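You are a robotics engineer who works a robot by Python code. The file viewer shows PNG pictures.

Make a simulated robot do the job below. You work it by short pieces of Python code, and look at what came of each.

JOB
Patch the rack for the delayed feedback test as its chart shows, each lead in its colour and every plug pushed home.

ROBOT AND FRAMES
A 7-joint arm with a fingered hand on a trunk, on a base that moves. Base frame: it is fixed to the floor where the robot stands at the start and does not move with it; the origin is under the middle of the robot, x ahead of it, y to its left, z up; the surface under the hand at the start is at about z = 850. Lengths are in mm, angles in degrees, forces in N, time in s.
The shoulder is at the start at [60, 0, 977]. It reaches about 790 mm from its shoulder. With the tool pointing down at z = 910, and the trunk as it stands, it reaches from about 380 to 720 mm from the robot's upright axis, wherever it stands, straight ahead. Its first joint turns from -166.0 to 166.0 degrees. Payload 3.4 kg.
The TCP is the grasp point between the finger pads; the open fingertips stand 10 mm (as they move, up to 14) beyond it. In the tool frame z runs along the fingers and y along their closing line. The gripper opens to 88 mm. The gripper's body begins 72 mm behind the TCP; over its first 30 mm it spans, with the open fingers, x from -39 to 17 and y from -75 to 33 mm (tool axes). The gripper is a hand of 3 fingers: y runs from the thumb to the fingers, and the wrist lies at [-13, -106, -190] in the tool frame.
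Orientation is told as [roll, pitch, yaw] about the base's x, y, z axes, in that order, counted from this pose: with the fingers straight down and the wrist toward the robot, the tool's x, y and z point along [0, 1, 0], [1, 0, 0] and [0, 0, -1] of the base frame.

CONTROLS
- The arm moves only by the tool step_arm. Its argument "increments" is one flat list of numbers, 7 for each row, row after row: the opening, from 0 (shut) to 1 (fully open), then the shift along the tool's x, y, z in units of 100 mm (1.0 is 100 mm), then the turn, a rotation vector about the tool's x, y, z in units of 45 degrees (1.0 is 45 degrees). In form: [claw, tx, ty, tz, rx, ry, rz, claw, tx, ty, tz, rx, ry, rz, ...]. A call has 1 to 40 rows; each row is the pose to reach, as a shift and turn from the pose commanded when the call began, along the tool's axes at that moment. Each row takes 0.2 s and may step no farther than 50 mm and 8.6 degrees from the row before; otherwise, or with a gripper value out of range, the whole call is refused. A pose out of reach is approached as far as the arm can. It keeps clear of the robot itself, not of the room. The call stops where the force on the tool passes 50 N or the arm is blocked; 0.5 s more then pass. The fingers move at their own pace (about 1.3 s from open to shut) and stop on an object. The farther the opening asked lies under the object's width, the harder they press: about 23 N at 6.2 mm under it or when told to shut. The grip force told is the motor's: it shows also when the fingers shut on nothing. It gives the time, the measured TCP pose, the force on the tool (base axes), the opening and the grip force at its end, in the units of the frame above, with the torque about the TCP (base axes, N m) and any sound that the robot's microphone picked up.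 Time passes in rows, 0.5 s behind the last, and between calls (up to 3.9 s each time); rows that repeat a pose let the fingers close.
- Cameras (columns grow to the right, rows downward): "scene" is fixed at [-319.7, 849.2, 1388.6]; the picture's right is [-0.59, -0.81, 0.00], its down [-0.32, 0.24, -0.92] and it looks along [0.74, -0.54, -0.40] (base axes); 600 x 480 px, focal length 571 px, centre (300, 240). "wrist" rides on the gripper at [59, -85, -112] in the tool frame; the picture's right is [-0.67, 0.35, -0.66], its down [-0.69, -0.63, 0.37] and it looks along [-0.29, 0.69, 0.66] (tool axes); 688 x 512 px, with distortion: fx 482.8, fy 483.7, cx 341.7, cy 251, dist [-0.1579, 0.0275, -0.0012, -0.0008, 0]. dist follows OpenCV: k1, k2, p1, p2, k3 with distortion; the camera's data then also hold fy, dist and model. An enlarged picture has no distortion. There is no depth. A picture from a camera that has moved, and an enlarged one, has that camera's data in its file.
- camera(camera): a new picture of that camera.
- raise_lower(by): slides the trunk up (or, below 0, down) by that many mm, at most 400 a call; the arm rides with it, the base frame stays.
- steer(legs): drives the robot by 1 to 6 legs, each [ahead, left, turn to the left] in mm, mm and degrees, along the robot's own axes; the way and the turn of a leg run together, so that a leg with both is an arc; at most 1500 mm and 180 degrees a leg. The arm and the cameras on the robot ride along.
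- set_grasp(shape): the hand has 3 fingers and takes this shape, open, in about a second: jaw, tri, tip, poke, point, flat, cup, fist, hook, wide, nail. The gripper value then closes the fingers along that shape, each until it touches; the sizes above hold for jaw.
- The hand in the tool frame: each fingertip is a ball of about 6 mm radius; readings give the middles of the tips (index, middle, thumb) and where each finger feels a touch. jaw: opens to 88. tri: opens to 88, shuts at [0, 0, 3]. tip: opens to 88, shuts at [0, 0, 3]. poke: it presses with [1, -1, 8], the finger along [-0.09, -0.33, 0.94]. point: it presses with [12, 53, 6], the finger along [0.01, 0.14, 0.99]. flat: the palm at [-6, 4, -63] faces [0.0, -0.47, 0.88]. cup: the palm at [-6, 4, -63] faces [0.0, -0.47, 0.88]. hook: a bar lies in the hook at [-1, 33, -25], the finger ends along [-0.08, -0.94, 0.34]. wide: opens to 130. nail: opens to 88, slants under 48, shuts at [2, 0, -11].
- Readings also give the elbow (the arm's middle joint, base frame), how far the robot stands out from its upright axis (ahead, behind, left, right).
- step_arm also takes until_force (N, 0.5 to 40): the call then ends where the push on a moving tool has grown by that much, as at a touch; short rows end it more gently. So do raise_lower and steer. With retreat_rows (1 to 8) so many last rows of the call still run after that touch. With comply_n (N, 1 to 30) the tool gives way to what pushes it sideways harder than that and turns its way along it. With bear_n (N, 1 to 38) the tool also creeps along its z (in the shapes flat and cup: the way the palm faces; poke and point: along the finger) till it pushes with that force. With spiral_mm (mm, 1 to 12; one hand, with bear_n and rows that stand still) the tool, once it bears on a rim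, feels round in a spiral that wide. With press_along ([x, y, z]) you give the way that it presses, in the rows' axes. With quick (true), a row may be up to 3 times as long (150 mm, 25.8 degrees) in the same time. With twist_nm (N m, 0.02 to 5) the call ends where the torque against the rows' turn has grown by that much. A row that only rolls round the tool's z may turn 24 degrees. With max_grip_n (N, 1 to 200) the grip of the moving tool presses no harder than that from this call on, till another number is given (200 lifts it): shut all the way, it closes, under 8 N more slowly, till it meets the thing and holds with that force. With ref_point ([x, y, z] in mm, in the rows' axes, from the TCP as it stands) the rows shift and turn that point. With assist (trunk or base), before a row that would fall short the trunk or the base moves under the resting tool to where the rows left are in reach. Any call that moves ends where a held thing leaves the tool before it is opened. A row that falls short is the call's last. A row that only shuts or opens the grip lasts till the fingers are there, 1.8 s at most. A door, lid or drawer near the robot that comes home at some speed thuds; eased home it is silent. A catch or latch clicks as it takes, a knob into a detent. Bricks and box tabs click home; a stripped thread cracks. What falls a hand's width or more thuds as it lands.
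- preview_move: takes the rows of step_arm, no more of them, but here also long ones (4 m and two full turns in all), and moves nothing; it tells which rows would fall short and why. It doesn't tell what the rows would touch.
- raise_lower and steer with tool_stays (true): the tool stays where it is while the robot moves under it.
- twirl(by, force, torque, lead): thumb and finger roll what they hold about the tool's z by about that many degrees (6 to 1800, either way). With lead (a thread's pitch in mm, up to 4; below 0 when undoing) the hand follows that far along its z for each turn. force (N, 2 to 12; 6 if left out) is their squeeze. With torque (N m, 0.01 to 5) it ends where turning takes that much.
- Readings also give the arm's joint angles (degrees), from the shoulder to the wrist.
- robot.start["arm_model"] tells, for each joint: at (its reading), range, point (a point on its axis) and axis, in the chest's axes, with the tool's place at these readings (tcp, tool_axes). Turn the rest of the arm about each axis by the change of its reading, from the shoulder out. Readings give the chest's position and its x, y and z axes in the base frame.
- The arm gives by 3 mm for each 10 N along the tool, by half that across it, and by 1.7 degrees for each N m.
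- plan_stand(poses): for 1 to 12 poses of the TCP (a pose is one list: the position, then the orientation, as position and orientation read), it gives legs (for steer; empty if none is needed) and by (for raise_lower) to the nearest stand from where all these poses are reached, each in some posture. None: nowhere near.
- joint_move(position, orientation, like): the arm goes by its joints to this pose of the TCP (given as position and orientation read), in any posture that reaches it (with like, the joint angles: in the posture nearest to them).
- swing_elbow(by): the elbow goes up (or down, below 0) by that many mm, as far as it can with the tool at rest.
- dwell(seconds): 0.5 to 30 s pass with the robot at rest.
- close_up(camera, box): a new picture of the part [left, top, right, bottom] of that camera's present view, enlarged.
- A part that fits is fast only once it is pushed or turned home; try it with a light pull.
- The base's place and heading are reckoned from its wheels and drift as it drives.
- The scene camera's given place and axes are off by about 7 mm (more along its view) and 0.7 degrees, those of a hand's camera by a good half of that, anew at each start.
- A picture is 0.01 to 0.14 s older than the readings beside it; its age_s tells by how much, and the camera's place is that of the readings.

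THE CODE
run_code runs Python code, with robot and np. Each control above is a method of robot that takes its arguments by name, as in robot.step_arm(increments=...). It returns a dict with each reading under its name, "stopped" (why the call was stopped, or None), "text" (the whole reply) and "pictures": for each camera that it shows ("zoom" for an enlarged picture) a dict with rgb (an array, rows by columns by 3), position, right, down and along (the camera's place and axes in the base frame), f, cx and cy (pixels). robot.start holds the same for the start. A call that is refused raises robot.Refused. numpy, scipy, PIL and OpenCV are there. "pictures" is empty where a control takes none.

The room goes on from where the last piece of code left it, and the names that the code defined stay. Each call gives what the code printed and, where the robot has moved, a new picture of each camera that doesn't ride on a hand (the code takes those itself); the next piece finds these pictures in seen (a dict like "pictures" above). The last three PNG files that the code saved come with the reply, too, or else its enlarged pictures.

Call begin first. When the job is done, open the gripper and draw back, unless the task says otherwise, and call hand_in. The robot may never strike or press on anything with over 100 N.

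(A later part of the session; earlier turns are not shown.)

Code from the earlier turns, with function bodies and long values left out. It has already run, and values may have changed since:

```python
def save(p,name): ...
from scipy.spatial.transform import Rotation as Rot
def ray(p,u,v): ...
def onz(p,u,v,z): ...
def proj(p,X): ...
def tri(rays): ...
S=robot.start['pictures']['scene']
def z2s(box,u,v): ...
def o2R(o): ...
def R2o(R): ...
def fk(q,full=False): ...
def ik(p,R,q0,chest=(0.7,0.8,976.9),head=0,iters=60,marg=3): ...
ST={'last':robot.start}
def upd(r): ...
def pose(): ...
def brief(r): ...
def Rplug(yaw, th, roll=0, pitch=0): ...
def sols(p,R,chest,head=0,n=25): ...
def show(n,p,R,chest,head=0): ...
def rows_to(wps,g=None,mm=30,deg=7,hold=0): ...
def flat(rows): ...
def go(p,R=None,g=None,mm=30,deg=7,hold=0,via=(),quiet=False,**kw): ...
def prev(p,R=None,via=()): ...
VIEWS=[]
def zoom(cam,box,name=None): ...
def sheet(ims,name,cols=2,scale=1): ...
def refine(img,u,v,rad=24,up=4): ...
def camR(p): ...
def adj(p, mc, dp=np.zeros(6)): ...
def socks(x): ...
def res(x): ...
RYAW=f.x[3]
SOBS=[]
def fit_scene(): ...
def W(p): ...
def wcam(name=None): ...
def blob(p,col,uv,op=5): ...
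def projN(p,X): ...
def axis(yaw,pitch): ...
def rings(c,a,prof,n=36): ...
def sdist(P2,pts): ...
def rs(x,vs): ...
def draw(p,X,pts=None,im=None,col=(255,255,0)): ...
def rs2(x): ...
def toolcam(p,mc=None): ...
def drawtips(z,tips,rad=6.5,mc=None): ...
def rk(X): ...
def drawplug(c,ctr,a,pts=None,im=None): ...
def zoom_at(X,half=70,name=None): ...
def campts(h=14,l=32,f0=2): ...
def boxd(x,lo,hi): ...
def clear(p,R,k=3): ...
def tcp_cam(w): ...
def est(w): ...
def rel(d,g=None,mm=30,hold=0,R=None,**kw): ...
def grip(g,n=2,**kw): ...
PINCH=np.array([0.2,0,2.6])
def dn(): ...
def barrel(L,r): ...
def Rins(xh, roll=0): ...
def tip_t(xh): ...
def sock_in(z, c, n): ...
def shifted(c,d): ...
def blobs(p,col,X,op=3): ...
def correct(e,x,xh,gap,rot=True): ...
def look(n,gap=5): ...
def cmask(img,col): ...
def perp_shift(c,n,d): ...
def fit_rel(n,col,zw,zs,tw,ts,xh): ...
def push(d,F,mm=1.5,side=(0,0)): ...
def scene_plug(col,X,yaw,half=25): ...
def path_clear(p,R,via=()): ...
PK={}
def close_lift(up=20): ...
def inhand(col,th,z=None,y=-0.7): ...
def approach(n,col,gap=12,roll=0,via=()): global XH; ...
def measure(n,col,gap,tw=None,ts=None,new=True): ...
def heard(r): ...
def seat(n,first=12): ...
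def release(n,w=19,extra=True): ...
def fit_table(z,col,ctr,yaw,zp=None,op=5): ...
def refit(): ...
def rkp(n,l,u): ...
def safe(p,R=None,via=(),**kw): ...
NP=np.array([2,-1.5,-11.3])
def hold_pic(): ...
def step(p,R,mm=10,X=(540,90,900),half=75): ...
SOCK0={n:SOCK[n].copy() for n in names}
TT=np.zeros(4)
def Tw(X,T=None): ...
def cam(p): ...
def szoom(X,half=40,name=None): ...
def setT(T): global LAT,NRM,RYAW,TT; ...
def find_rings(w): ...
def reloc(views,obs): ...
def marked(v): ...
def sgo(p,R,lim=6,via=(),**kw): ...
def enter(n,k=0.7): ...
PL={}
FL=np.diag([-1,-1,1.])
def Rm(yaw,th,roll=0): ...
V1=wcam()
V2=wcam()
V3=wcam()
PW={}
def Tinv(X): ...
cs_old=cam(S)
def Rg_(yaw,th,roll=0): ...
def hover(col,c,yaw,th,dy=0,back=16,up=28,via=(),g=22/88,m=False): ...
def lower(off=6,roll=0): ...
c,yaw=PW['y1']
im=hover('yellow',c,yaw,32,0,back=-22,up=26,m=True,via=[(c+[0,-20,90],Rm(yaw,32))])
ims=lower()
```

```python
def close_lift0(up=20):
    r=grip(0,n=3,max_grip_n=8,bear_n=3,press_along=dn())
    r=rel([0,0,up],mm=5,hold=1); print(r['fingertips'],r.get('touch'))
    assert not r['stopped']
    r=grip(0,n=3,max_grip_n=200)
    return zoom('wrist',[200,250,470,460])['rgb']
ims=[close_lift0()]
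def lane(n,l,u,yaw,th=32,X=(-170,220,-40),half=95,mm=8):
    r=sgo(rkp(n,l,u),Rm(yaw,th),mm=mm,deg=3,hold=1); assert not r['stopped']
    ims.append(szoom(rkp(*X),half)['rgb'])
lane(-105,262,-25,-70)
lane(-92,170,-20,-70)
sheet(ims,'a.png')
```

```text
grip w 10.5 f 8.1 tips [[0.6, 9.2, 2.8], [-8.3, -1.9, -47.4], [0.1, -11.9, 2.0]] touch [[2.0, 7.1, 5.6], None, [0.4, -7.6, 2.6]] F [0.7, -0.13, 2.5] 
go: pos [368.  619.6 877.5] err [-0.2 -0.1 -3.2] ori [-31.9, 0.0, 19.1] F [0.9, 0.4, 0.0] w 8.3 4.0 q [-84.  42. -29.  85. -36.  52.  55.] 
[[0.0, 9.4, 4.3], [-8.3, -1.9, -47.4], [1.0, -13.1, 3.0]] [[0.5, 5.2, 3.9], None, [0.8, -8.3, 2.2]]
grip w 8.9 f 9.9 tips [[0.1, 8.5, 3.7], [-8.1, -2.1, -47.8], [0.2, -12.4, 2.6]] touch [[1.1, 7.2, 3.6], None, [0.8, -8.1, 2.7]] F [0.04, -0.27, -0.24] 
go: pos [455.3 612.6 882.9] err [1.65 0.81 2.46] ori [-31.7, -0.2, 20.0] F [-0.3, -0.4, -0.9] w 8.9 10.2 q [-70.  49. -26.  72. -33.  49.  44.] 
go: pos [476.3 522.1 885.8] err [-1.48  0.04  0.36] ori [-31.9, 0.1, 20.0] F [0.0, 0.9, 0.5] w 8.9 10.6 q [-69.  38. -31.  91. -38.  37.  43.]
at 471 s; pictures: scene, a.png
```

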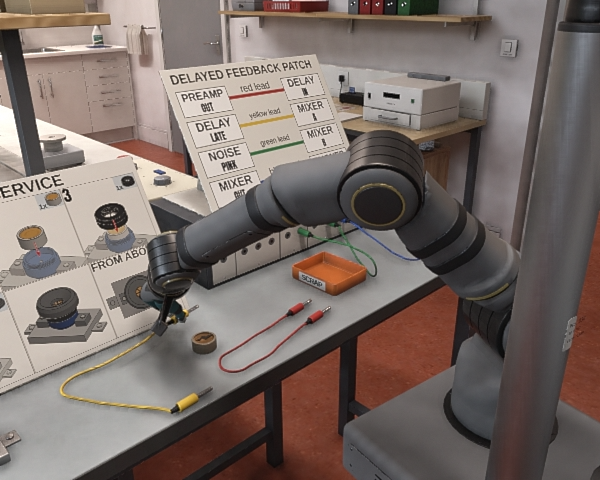

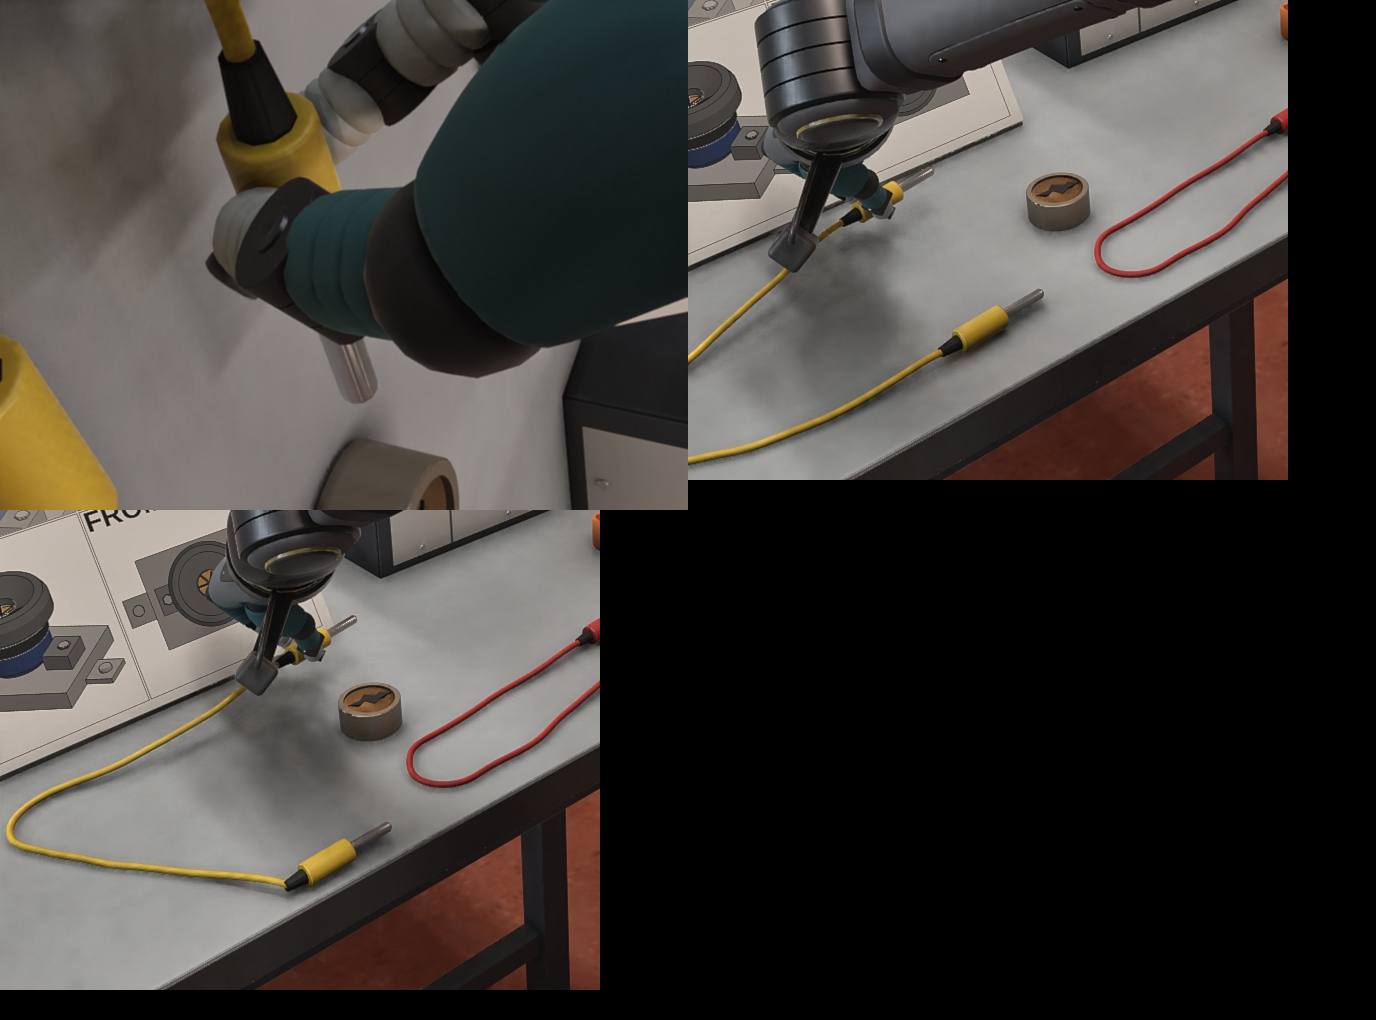

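```python
ims=[]
lane(-92,225,-25,-70,X=(-170,280,-40))
lane(-100,262,-28,-30,X=(-170,280,-40))
lane(-108,262,-32,RYAW,X=(-170,280,-40))
sheet(ims,'a.png')
```

```text
go: pos [471.2 576.7 877.6] err [ 0.13  0.05 -2.84] ori [-31.9, 0.1, 20.0] F [-0.5, 0.1, -0.3] w 8.9 10.2 q [-68.  46. -28.  78. -34.  44.  43.] 
go: pos [459.1 613.5 879.4] err [0.49 1.1  1.96] ori [-32.1, 0.3, 60.1] F [-1.0, 0.0, 0.8] w 7.3 10.4 q [-60.  33. -18.  96. -45.  12.  19.] 
go: pos [450.1 609.1 873.1] err [-0.57 -2.33 -0.34] ori [-32.2, 0.0, 97.1] F [0.0, -0.1, 0.6] w 7.3 10.5 q [  8.  46.  56. 100. -51.  12. -38.]
at 481 s; pictures: scene, a.png
```

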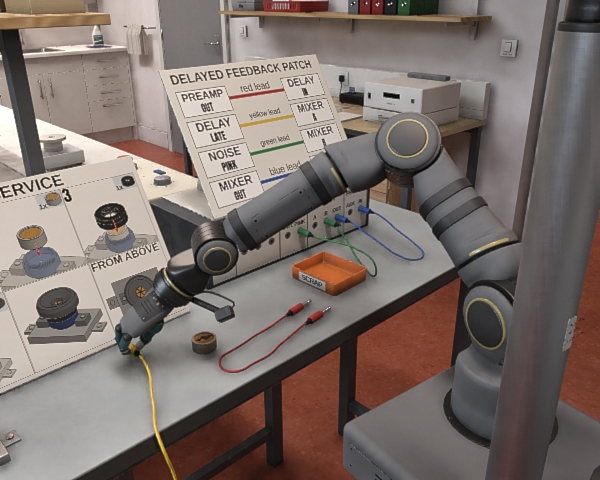

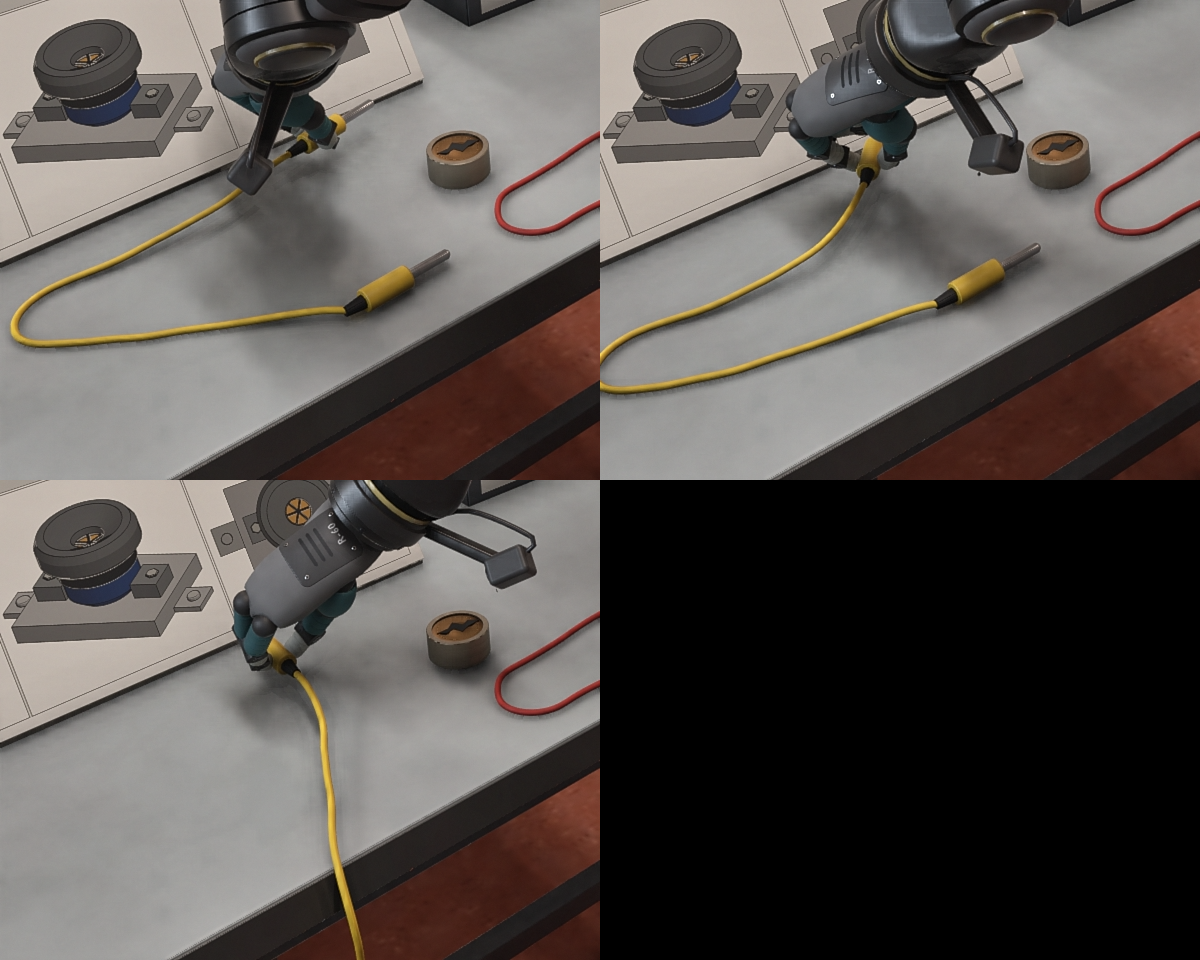

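```python
def Rmp(yaw,pitch,th=32): return Rplug(yaw,th,0,pitch)@FL
def rh(n,l,h): return rkp(n,l,h-55.4)
print('edge contact',rk(onz(cam(S),157,428,850)))
UPP=[(rh(-110,275,100),Rmp(0,26)),(rh(-120,285,200),Rmp(0,48)),(rh(-160,295,320),Rmp(0,66)),(rh(-270,305,390),Rmp(0,76)),(rh(-285,305,505),Rmp(0,76)),(rh(-115,280,505),Rmp(0,76))]
DWN=[(rh(-110,280,468),Rmp(0,76)),(rh(-105,215,415),Rmp(-25,68)),(rh(-100,100,330),Rmp(-50,52)),(rh(-95,0,230),Rmp(-62,35)),(rh(-92,-55,120),Rmp(-65,15))]
for k in range(1,len(UPP)+1):
    rows=rows_to(UPP[:k],mm=45,deg=8); print(k,len(rows),robot.preview_move(increments=flat(rows))['text'].split('\n')[0])
rows=rows_to(UPP+DWN,mm=80,deg=12); print(len(rows),robot.preview_move(increments=flat(rows))['text'].split('\n')[0])
q=ST['last']['joint angles']; ch=ST['last']['chest position']
for p,R in UPP+DWN:
    q,ok=ik(p,R,q,chest=ch); print(ok,q.round(0),(fk(q,True)[2][3]+ch).round(0),clear(p,R,1))
```

```text
edge contact [-270.12  315.2   -55.44]
1 4 every row is in reach
2 7 every row is in reach
3 10 every row is in reach
4 13 every row is in reach
5 16 every row is in reach
6 20 every row is in reach
25 every row is in reach
True [-63.  21. -20. 112.  -3. -16. -59.] [  94.  356. 1240.] [(231.7, 'th2')]
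True [-88.  15. -40. 116.  20. -29. -91.] [  54.  343. 1253.] [(254.4, 'th1')]
True [-102.    1.  -45.  116.   33.  -39. -123.] [  45.  288. 1268.] [(329.6, 'th2')]
True [-112.  -14.  -33.  122.   48.  -56. -154.] [  58.  228. 1268.] [(435.5, 'th1')]
False [ -78.  -14.    0.  103.   69.  -42. -169.] [  22.  223. 1269.] [(500.0, 'cam')]
True [ -68.    2.  -19.   86.   40.  -17. -141.] [  55.  288. 1267.] [(370.0, 'cam')]
True [ -67.    3.  -18.   93.   28.  -22. -129.] [  55.  289. 1267.] [(342.4, 'cam')]
True [ -71.    5.  -18.   96.   69.  -44. -163.] [  56.  300. 1265.] [(299.7, 'th1')]
True [ -68.    7.  -21.  100.   88.  -59. -161.] [  63.  305. 1263.] [(194.1, 'idx')]
True [ -60.    6.  -27.  109.   97.  -51. -148.] [  71.  295. 1264.] [(108.9, 'idx2')]
True [ -51.   10.  -33.  116.  102.  -28. -137.] [  90.  299. 1259.] [(52.4, 'idx3')]
at 487 s; pictures: scene
```

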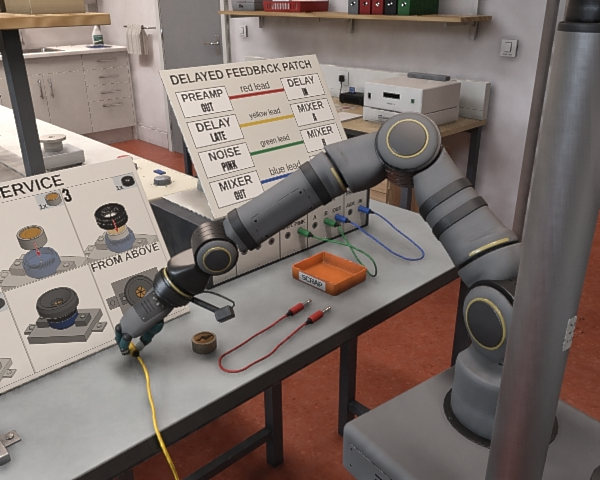

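```python
UPP=[(rh(-110,275,100),Rmp(4,26)),(rh(-125,290,200),Rmp(4,48)),(rh(-180,300,315),Rmp(4,62)),(rh(-272,310,385),Rmp(4,68)),(rh(-280,310,500),Rmp(4,68)),(rh(-112,290,500),Rmp(0,68))]
DWN=[(rh(-108,290,470),Rmp(0,68)),(rh(-104,235,420),Rmp(-10,62)),(rh(-100,190,375),Rmp(-20,55))]
rows=rows_to(UPP,mm=21,deg=6); print(len(rows))
r=upd(robot.step_arm(increments=flat(rows))); brief(r); print(r.get('touch'),heard(r))
ims=[robot.camera(camera='scene')['pictures']['scene']['rgb']]
if not r['stopped']:
    r=go(*DWN[-1],via=DWN[:-1],mm=12,deg=4); print(r.get('touch'),heard(r))
    ims.append(zoom('wrist',[200,250,470,460])['rgb'])
sheet(ims,'a.png')
```

```text
38
{'time': 495.4, 'stopped': 'stopped in row 15: the held thing left the tool; the commanded pose is now the measured one', 'position': [411.2, 639.0, 1088.4], 'orientation': [-84.7, -0.1, 93.9], 'force': [0.4, -0.2, -0.3], 'torque': [0.01, 0.01, 0.0], 'gripper_width': 0.0, 'finger_force': 14.3, 'joint angles': [21.6, 37.9, 89.6, 118.5, -147.5, 47.3, 30.3]}
None ['heard: thud']
at 496 s; pictures: scene, a.png
```

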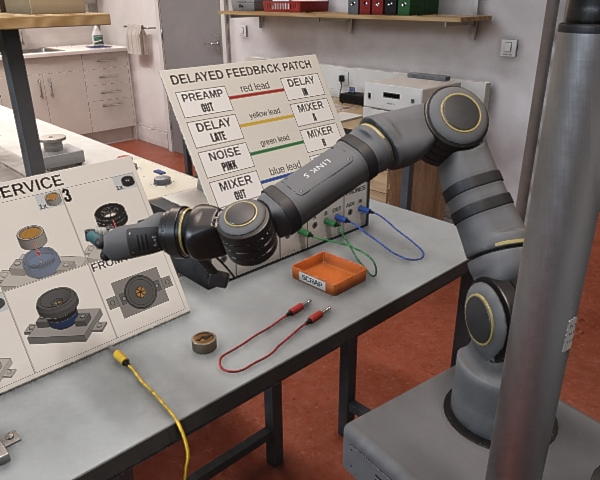

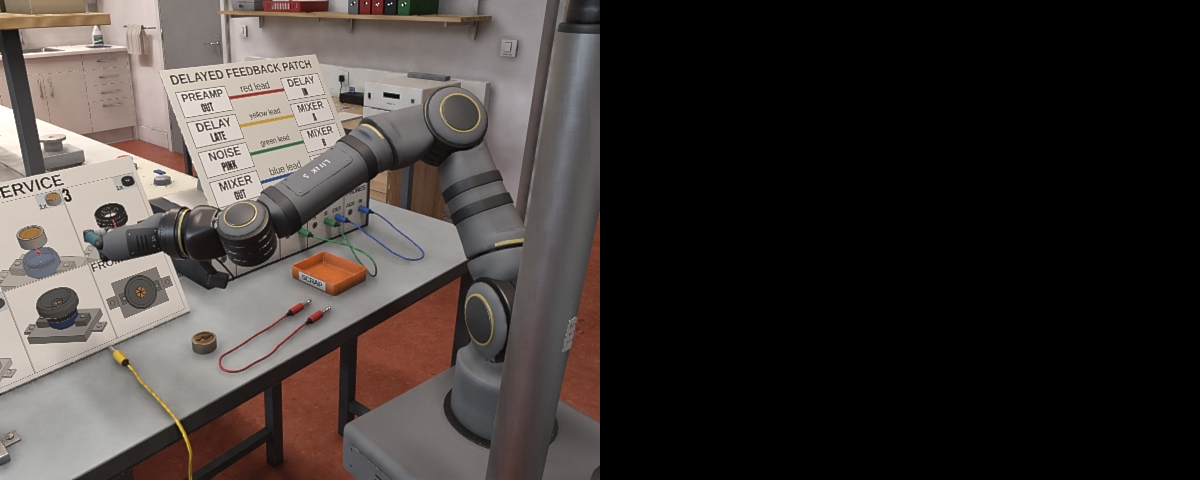

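```python
X=onz(cam(S),119,357,857)
c,yaw,im1=scene_plug('yellow',X,10,half=30); print(rk(c))
r=upd(robot.set_grasp(shape='nail')); grip(22/88)
c,yaw,im2=scene_plug('yellow',X,10,half=30); print(rk(c))
sheet([im1,im2],'a.png')
Rg=o2R([0,0,yaw+90])
t=robot.preview_move(increments=flat(rows_to([(c-axis(yaw,0)*20+[0,0,120],Rg)])))['text']; print(t)
```

```text
plug [460.   627.15 857.  ] yaw 3.8 r 6.88 res75 0.61
[-96.82 276.47 -48.44]
grip w 21.7 f 0.0 tips [[2.2, 15.9, -9.5], [-8.3, -2.9, -40.4], [2.6, -18.2, -12.1]] touch None F [-0.05, 0.08, 0.08] 
plug [459.96 627.24 857.  ] yaw 3.8 r 6.84 res75 0.47
[-96.85 276.56 -48.44]
every row is in reach
fingertips at the last pose, as now bent (base frame): [[438.0, 642.0, 987.0], [449.0, 623.0, 1017.0], [440.0, 607.0, 989.0]]
at 505 s; pictures: scene, a.png
```

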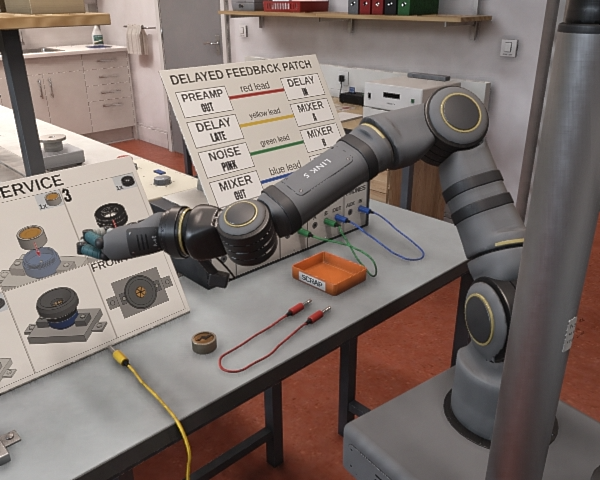

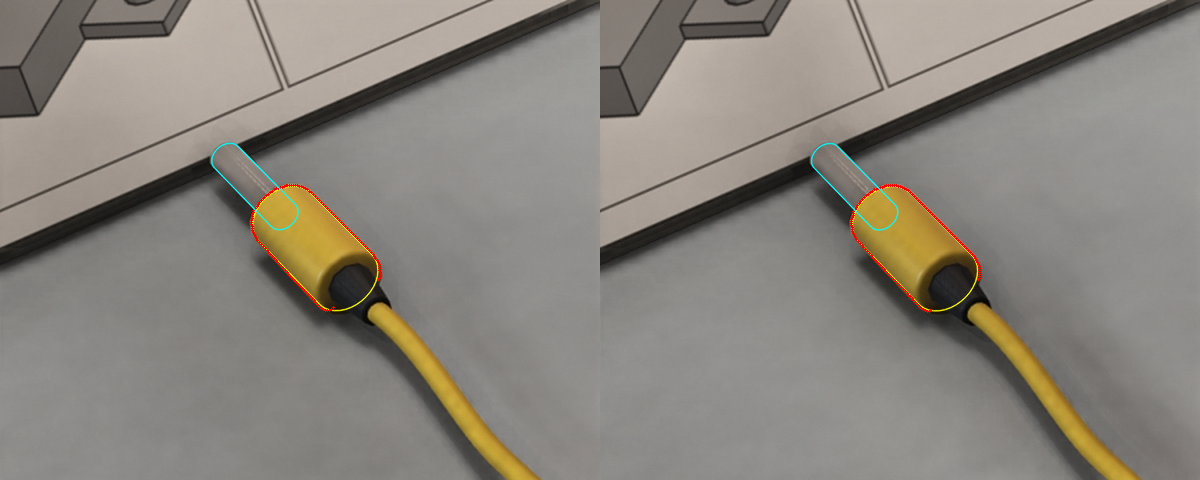

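```python
a=axis(yaw,0)
r=safe(c-a*25+[0,0,130],Rg,mm=20,deg=6); print(r['elbow'])
r=safe(c-a*0+[0,0,42],Rg,mm=15,hold=1)
w=wcam('b.png'); z=zoom_at(c,85)
c,yaw,im=fit_table(z,'yellow',c,yaw); print(rk(c)); w=VIEWS[-1]
sheet([im,szoom(c+[0,0,40],70)['rgb']],'a.png')
```

```text
go: pos [435.7 626.6 986.5] err [ 0.68  1.   -0.5 ] ori [-0.3, 0.3, 93.8] F [-0.5, 0.8, 0.0] w 22.0 0.0 q [  1.  67.  88.  58. -48.  70. -37.] 
[270.6, 281.1, 1110.0]
go: pos [459.6 626.  898. ] err [-0.36 -1.24 -1.  ] ori [0.2, 0.0, 93.8] F [0.0, 0.1, 0.3] w 22.0 0.1 q [  1.  77.  85.  59. -52.  64. -42.] 
plug [458.27 626.   857.  ] yaw 4.0 r 6.87 res75 0.61
[-98.69 275.54 -48.44]
at 511 s; pictures: scene, b.png, a.png
```

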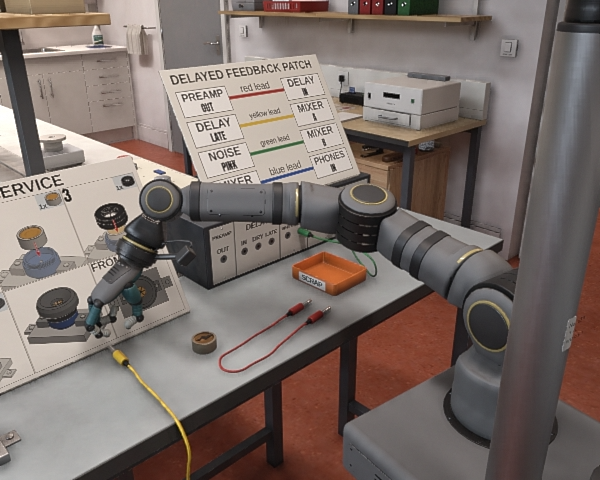

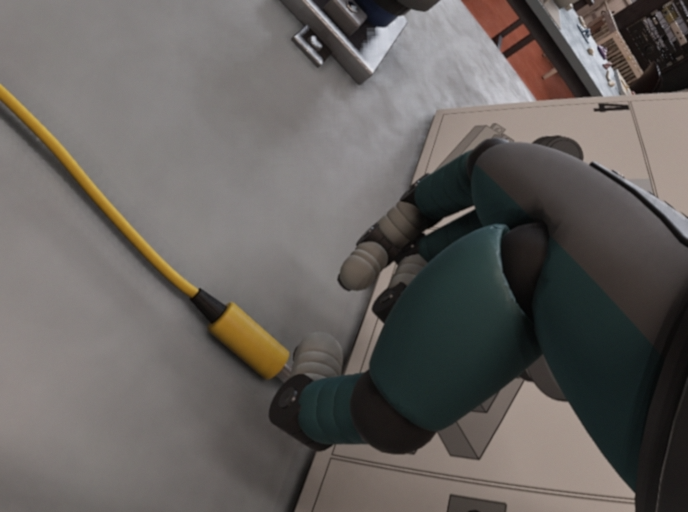

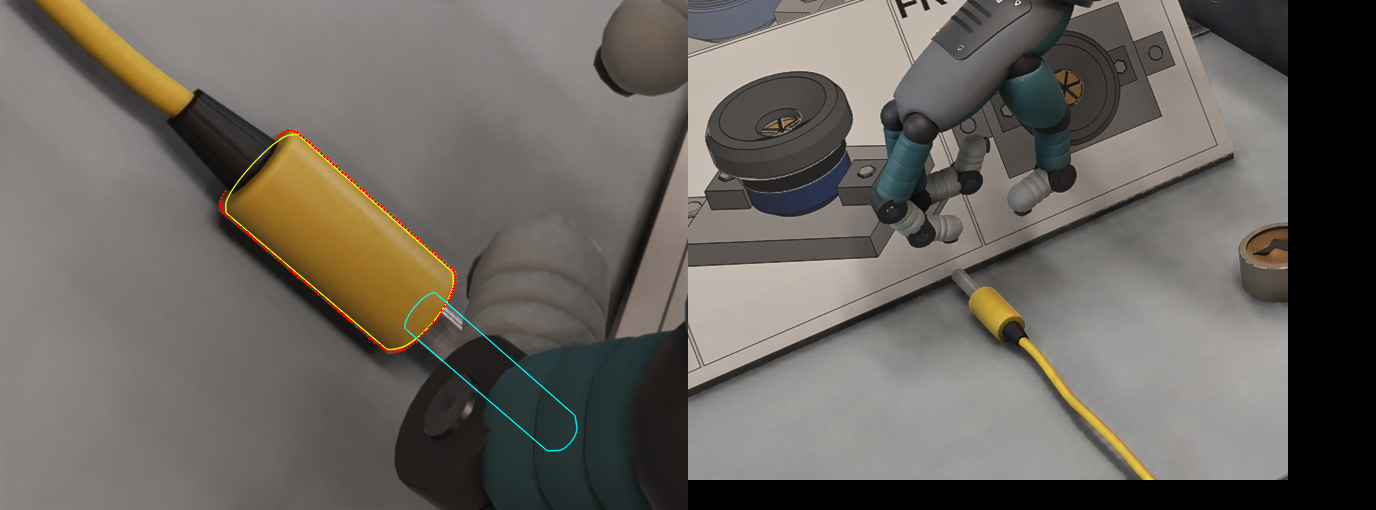

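```python
def nail_down(c,yaw,w,off=4):
    a=axis(yaw,0); Rg=o2R([0,0,yaw+90]); tgt=c-a*off-Rg@NP
    p,_=tcp_cam(w); d=tgt-p
    rel(d*[1,1,0],R=Rg,quiet=True); rel([0,0,d[2]+11],mm=10,quiet=True)
    r=rel([0,0,-16],mm=0.8,until_force=3); print(r['fingertips'],r.get('touch'))
    w=wcam(); p,R=tcp_cam(w)
    print('tip heights',[float((p+R@np.array(t))[2].round(1)) for t in r['fingertips']])
    return [zoom('wrist',[200,220,440,420])['rgb'],szoom(pose()[0],35)['rgb']]
def nail_close():
    r=grip(0,n=3,max_grip_n=5,bear_n=3)
    r=rel([0,0,12],mm=6,hold=1); assert not r['stopped']
    grip(0,n=4,max_grip_n=10); grip(0,n=5,max_grip_n=200)
    return [zoom('wrist',[200,220,440,420])['rgb']]
ims=nail_down(c,yaw,w); sheet(ims,'a.png')
```

```text
go: pos [455.5 629.7 846.3] err [-0.4 -1.4  4.5] ori [0.2, -0.1, 93.8] F [-0.1, -1.1, 1.4] w 22.4 0.0 q [  2.  81.  83.  62. -55.  58. -42.] stopped in row 19: the force on the tool changed by as much as was asked; the commanded pose now lies on the row's line, as far along as the tool got
[[2.7, 17.3, -9.6], [-8.3, -2.9, -40.4], [2.6, -18.2, -12.1]] [[5.1, 14.1, -4.2], None, None]
tip heights [856.1, 886.8, 858.5]
at 517 s; pictures: scene, a.png
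```

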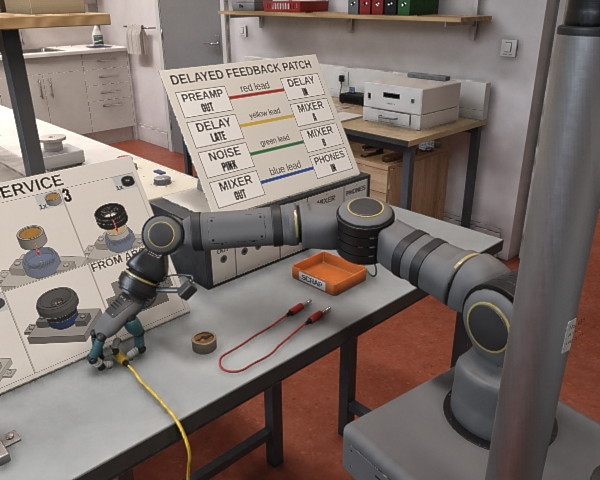

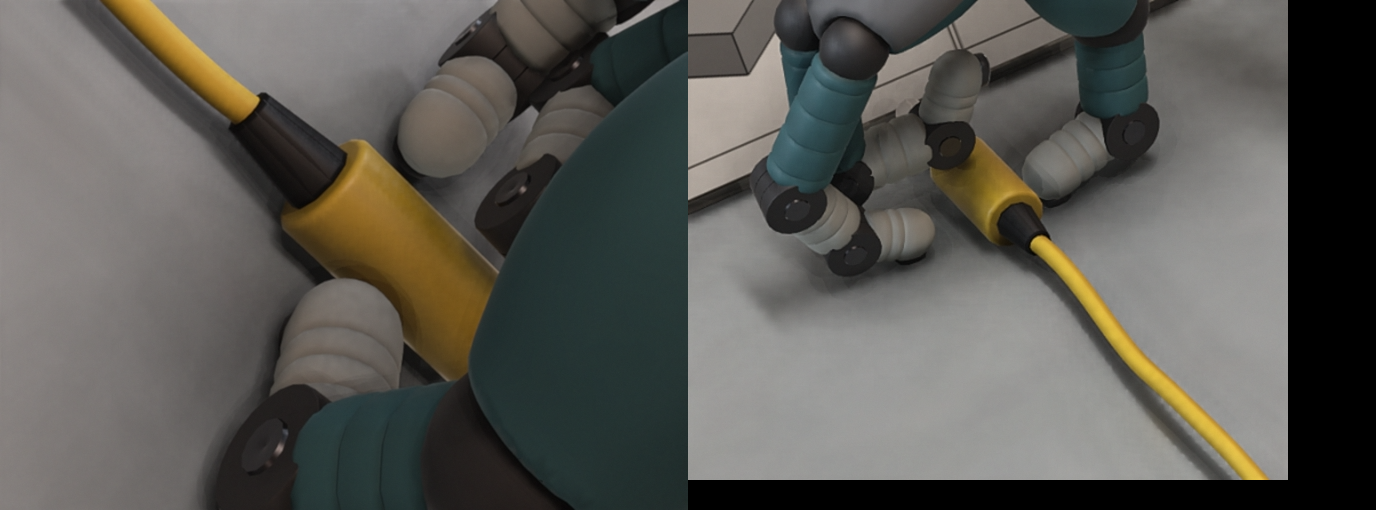

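```python
R_=pose()[1]
rel(-R_[:,1]*2.2+[0,0,0.5],quiet=True,hold=1)
ims=nail_close(); ims.append(szoom(pose()[0],35)['rgb']); sheet(ims,'a.png')
```

```text
grip w 9.0 f 5.4 tips [[2.6, 8.7, -9.7], [-7.3, -2.8, -47.4], [2.2, -12.8, -11.9]] touch [[4.1, 5.9, -7.3], None, [2.0, -9.4, -12.7]] F [-0.15, 0.45, 3.35] 
go: pos [456.6 627.8 856.9] err [ 1.9 -1.2 -1. ] ori [0.1, 0.0, 93.7] F [0.5, 0.2, 0.3] w 8.3 4.1 q [  2.  80.  83.  62. -54.  59. -42.] 
grip w 7.6 f 10.3 tips [[3.7, 7.8, -9.9], [-6.9, -1.9, -48.5], [2.2, -12.8, -11.9]] touch [[4.1, 5.1, -9.5], None, [1.7, -8.4, -12.1]] F [-0.07, 0.17, -0.31] 
grip w 6.6 f 23.1 tips [[3.2, 8.1, -10.2], [-6.9, -1.9, -48.5], [3.1, -11.4, -12.1]] touch [[2.8, 5.7, -9.5], None, [3.4, -8.1, -12.3]] F [-0.43, -0.04, -0.03]
at 523 s; pictures: scene, a.png
```

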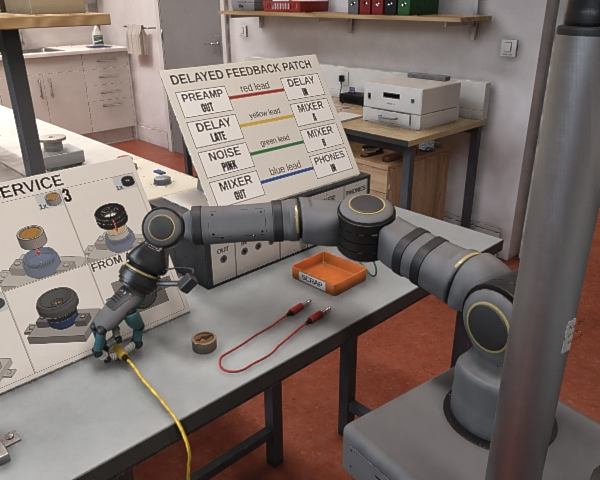

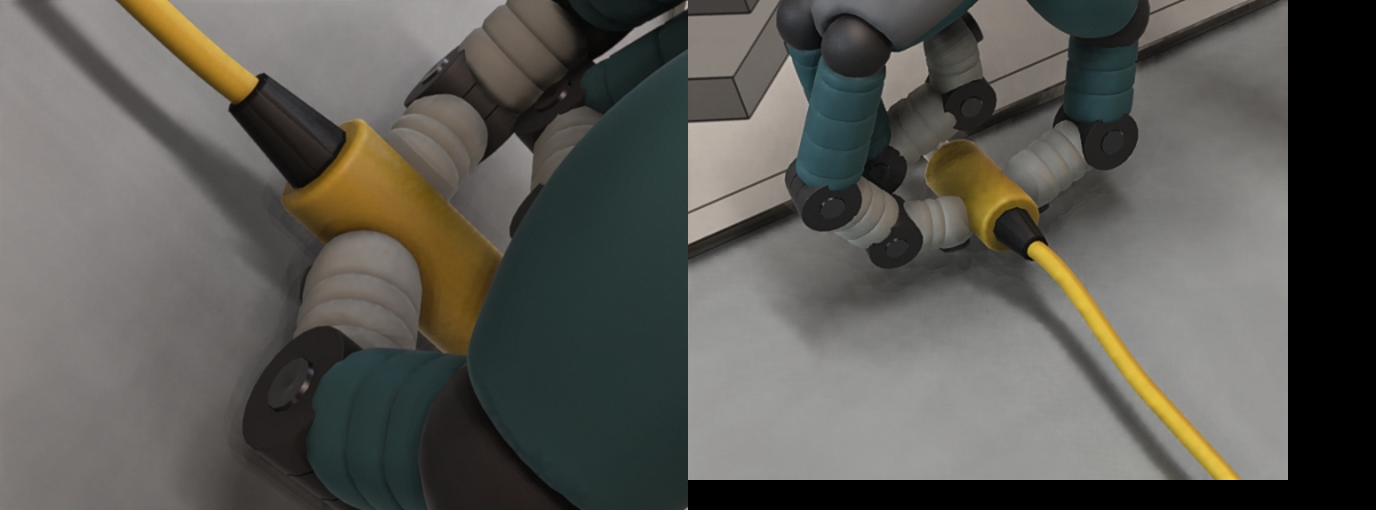

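```python
r=upd(robot.raise_lower(by=85)); print(r['stopped'],r['position'],r['trunk travel left (down, up)'],r['joint angles'])
assert not r['stopped']
WP=[(rh(-165,280,250),o2R([-10,-10,70])),(rh(-254,270,370),o2R([-18,-20,52])),(rh(-254,270,495),o2R([-18,-22,50]))]
NX=(rh(-81,257,495),o2R([-18,-25,48]))
q=r['joint angles']; ch=r['chest position']
for p,R in WP+[NX]:
    q,ok=ik(p,R,q,chest=ch); print(ok,q.round(0))
r=safe(*WP[-1],via=WP[:-1],mm=14,deg=3)
ims=[hold_pic(),szoom(rh(-250,300,60),110)['rgb']]; sheet(ims,'a.png')
```

```text
None [457.4, 628.7, 939.5] [-564.0, 26.0] [2.3, 80.1, 83.5, 62.0, -54.4, 59.6, -41.9]
True [ 24.  45.  90.  99. -61.  38.   9.]
True [ 58.  22. 133. 108. -67.  49.  44.]
True [ 51.  16. 129.  81. -54.  62.  26.]
True [ -6.  28.  66.  50. -55.  55.   8.]
go: pos [ 303.2  599.4 1346.3] err [-1.59 -2.15  1.26] ori [-17.9, -22.0, 50.2] F [0.2, 0.3, -1.8] w 6.8 23.4 q [ 46.  18. 128.  82. -58.  64.  28.] 
hold 6.8 23.4 [[3.2, 3.7, -11.1], None, [2.0, -8.5, -11.4]]  []
at 533 s; pictures: scene, a.png
```

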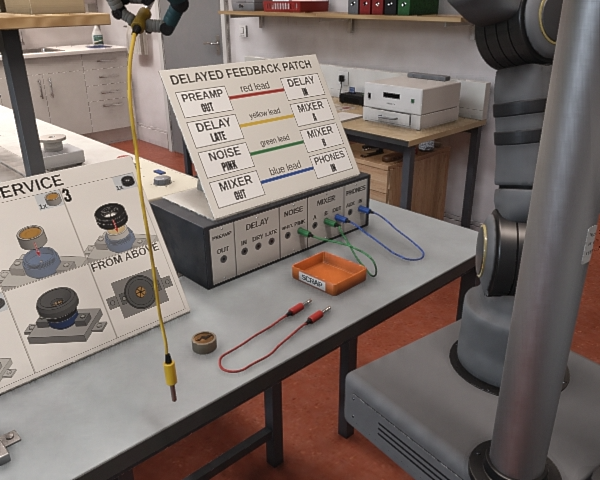

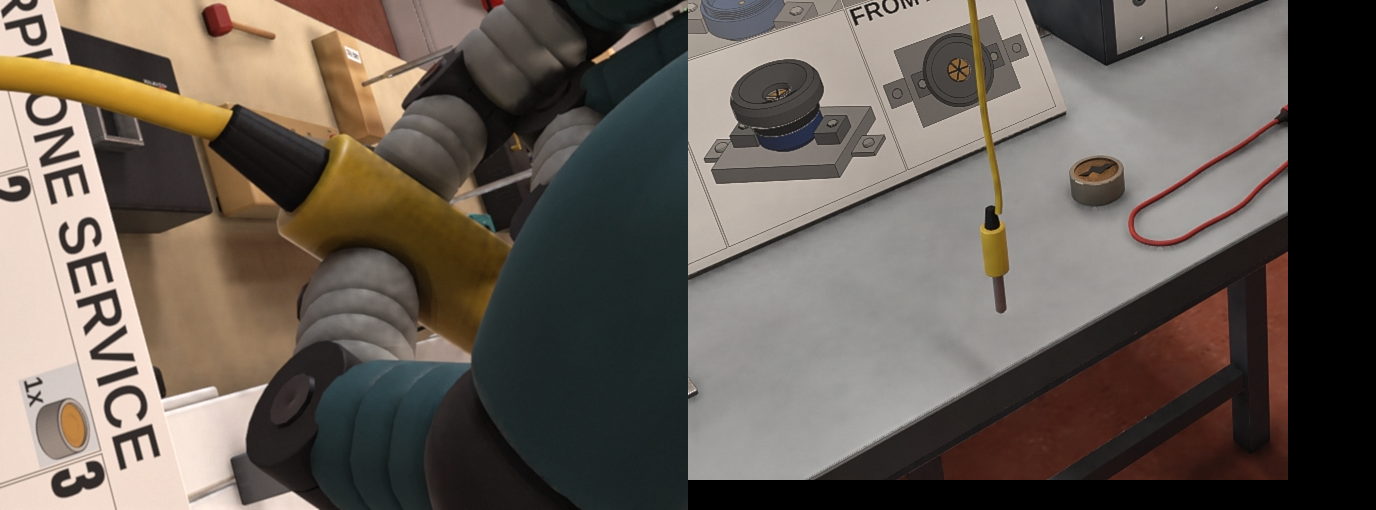

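```python
o,d=ray(cam(S),174,401); g=np.array([280,620]); t=(g-o[:2])@d[:2]/(d[:2]@d[:2]); tip=o+d*t; print(tip,rk(tip),rk(pose()[0]))
off=rk(tip)-rk(pose()[0]); hang=-off[2]; print('hang',hang)
ims=[]
def st(p,R,mm=12,X=(-130,300,40),half=120):
    r=safe(p,R,mm=mm,deg=3,hold=1); assert r and not r['stopped']
    ims.append(szoom(rh(*X),half)['rgb'])
Rt=o2R([-18,-38,45])
st(rh(-108-off[0],395-off[1],hang+22),Rt)
st(rh(-108-off[0],395-off[1],hang-6),Rt,mm=6)
st(rh(-106-off[0],325-off[1],hang-58),o2R([-18,-30,40]),mm=8)
sheet(ims,'a.png')
```

```text
[279.27 618.07 884.08] [-277.31  289.51  -21.35] [-255.84  268.06  440.86]
hang 462.2163519477622
go: pos [ 459.1  724.3 1334.6] err [ 0.73 -0.46  0.35] ori [-17.6, -38.2, 44.7] F [-0.5, 0.9, -1.0] w 5.8 23.7 q [ 98. -37. 122.  47.  13.  33.   4.] 
go: pos [ 459.1  723.7 1307.1] err [ 0.73 -1.06  0.85] ori [-18.4, -38.2, 45.1] F [1.0, 0.8, -1.0] w 6.1 22.9 q [ 92. -35. 119.  57.  11.  26.   5.] 
go: pos [ 469.3  655.3 1253.5] err [ 0.4  -0.22 -0.75] ori [-17.9, -30.0, 40.4] F [-0.6, 0.2, 0.3] w 6.1 22.7 q [ 85. -28. 114.  74.   8.  25.   2.]
at 550 s; pictures: scene, a.png
```

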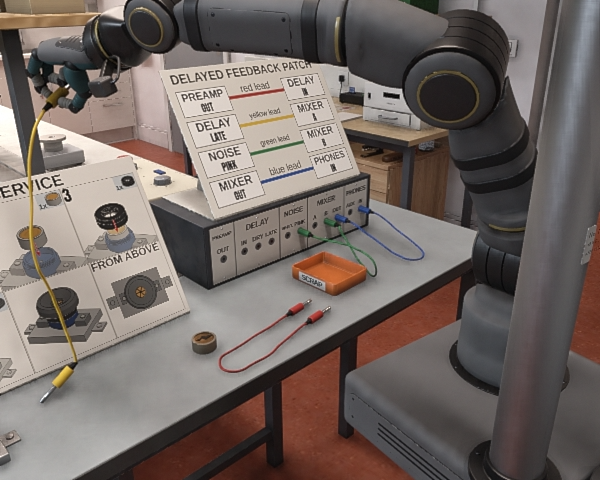

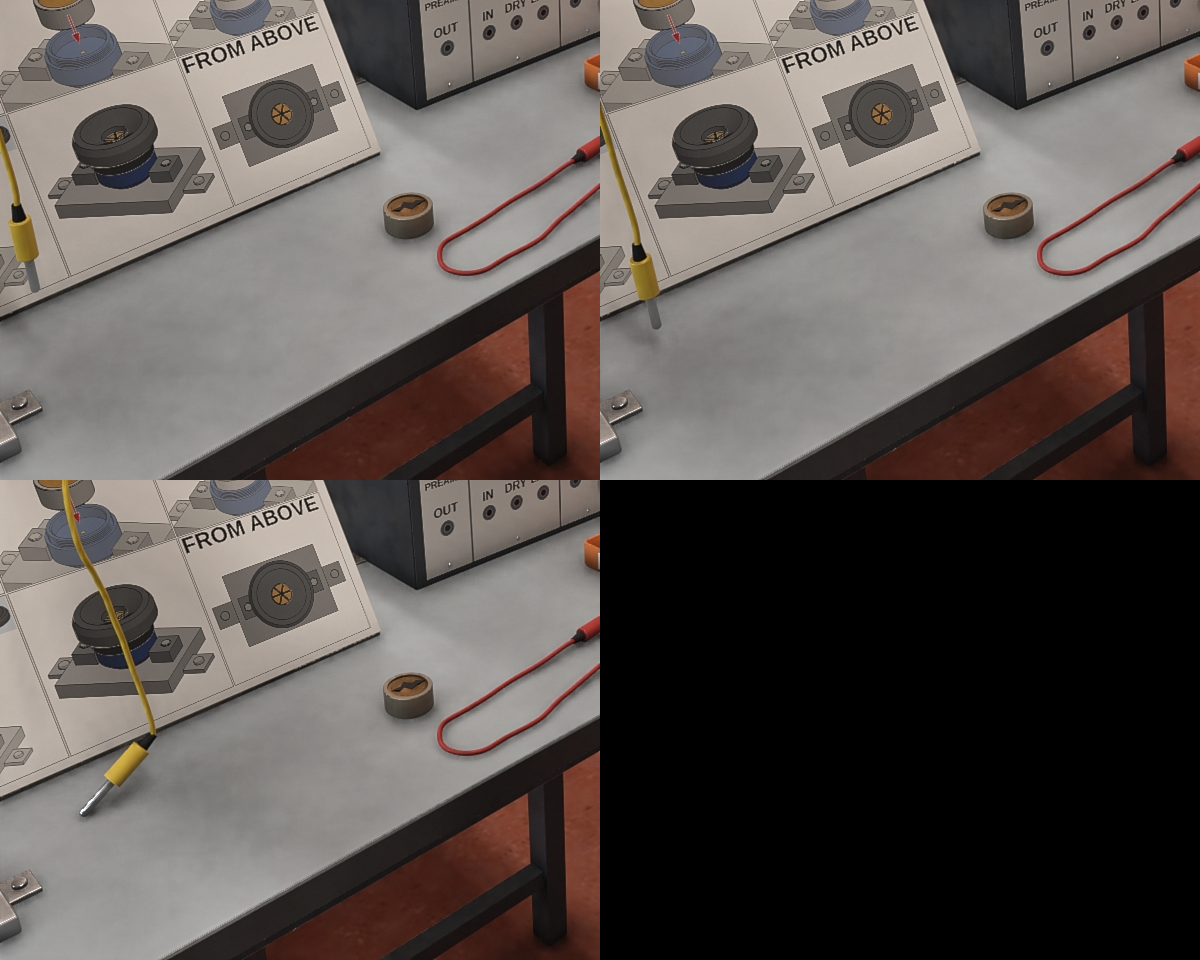

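```python
ims=[]
st(rh(-90,200,362),o2R([-15,-22,32]),mm=10,X=(-130,200,60),half=150)
st(rh(-92,25,225),o2R([-8,-10,22]),mm=12,X=(-130,200,60),half=150)
st(rh(-92,-40,90),o2R([5,0,25]),mm=12,X=(-130,200,60),half=150)
ims.append(hold_pic())
sheet(ims,'a.png')
```

```text
go: pos [ 472.8  554.2 1212.8] err [-3.3   2.12  0.76] ori [-15.1, -21.9, 31.7] F [0.1, 0.9, -0.5] w 6.4 23.4 q [ 75. -18. 103.  90.   0.  26.   4.] 
go: pos [ 496.1  377.5 1076.3] err [ 0.63 -0.65  1.26] ori [-7.9, -9.8, 22.0] F [0.7, 0.2, -0.4] w 6.5 23.2 q [107.  -8. 118. 112.  21.  18. -28.] 
go: pos [504.1 313.1 938.5] err [ 0.7  -0.53 -1.54] ori [5.0, 0.1, 24.9] F [-0.4, 0.6, -0.7] w 7.0 23.1 q [139. -36. 130. 108.  83.  42. -84.] 
hold 7.0 23.1 [[3.3, 5.4, -11.5], None, [2.0, -9.1, -11.5]]  []
at 562 s; pictures: scene, a.png
```

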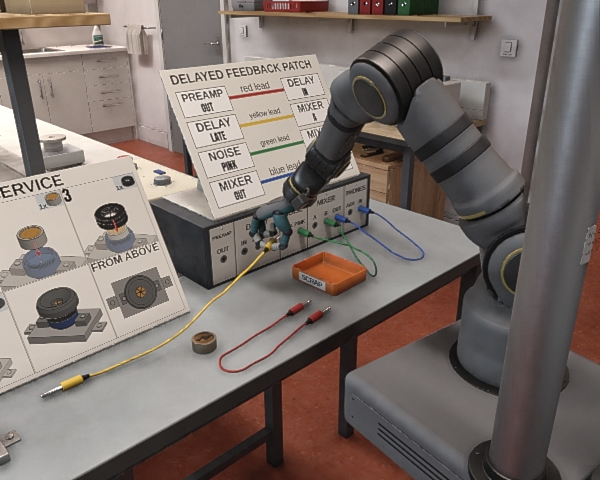

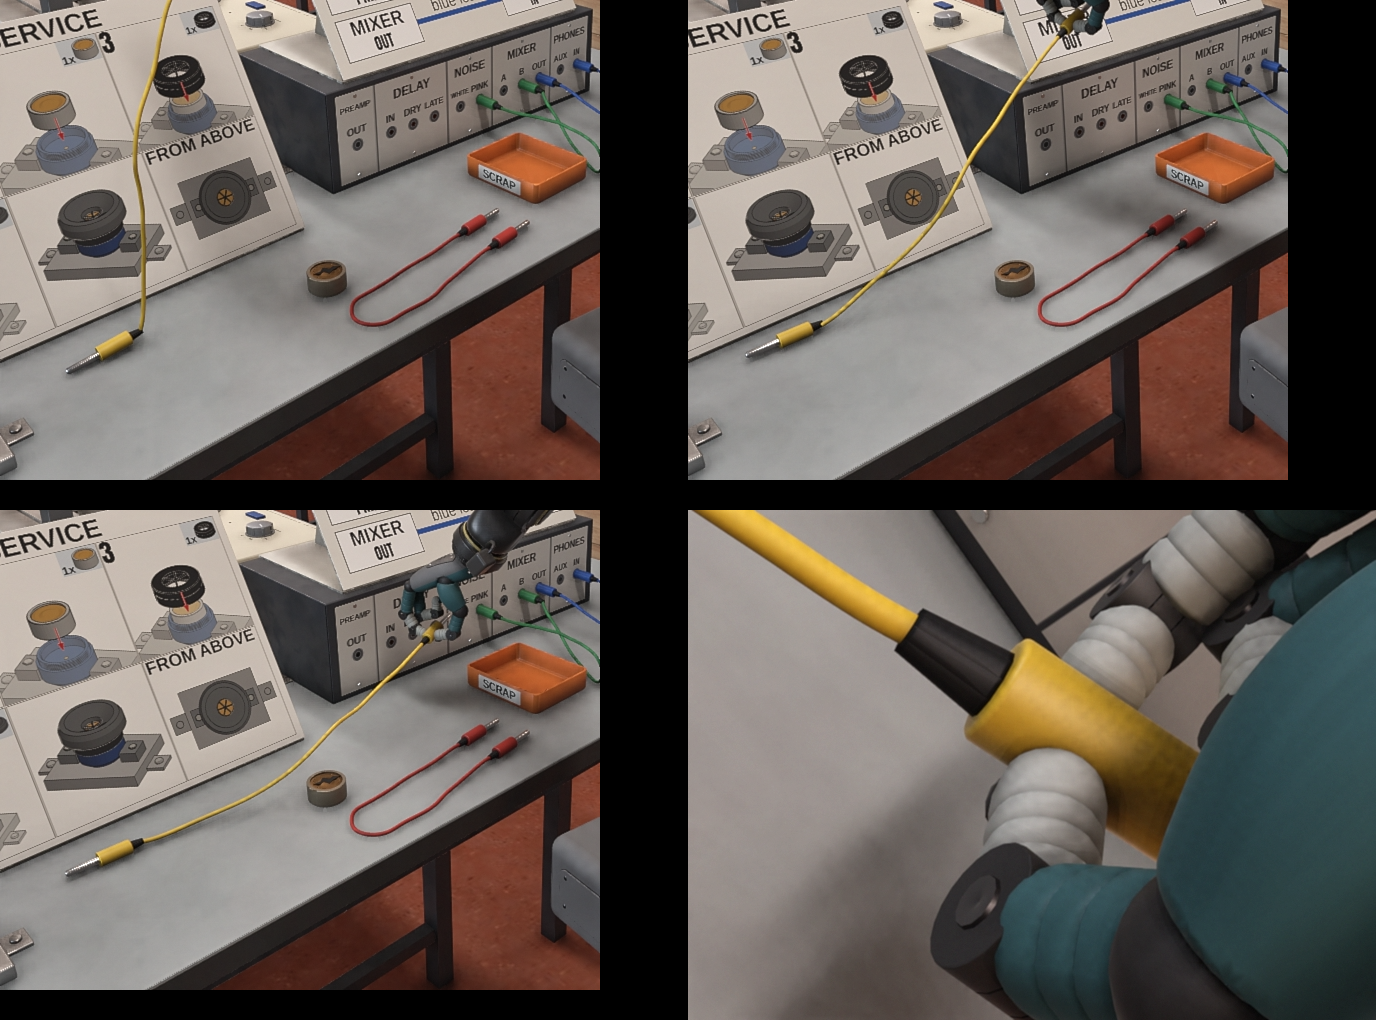

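```python
ims=[]
r=upd(robot.raise_lower(by=-50)); print(r['stopped'],r['position'],r['joint angles'])
st(rh(-98,-52,22),o2R([14,0,58]),mm=8,X=(-130,60,20),half=80)
r=rel([0,0,-28],mm=1.2,until_force=2)
ims.append(szoom(pose()[0],35)['rgb'])
sheet(ims,'a.png')
```

```text
None [503.9, 314.3, 888.5] [138.5, -36.0, 128.7, 107.6, 83.8, 43.1, -83.7]
go: pos [498.1 300.8 871.4] err [-0.81 -0.19 -0.64] ori [14.1, 0.0, 58.2] F [0.7, -0.9, 0.2] w 7.0 23.1 q [ 150.  -60.  121.   84.   89.   87. -101.] 
go: pos [499.6 301.1 844.3] err [1.5 0.3 0.9] ori [14.1, 0.0, 58.2] F [-0.3, -0.4, 0.8] w 6.7 22.5 q [ 151.  -63.  122.   84.   91.   85. -103.] stopped in row 24: the force on the tool changed by as much as was asked; the commanded pose now lies on the row's line, as far along as the tool got
at 572 s; pictures: scene, a.png
```

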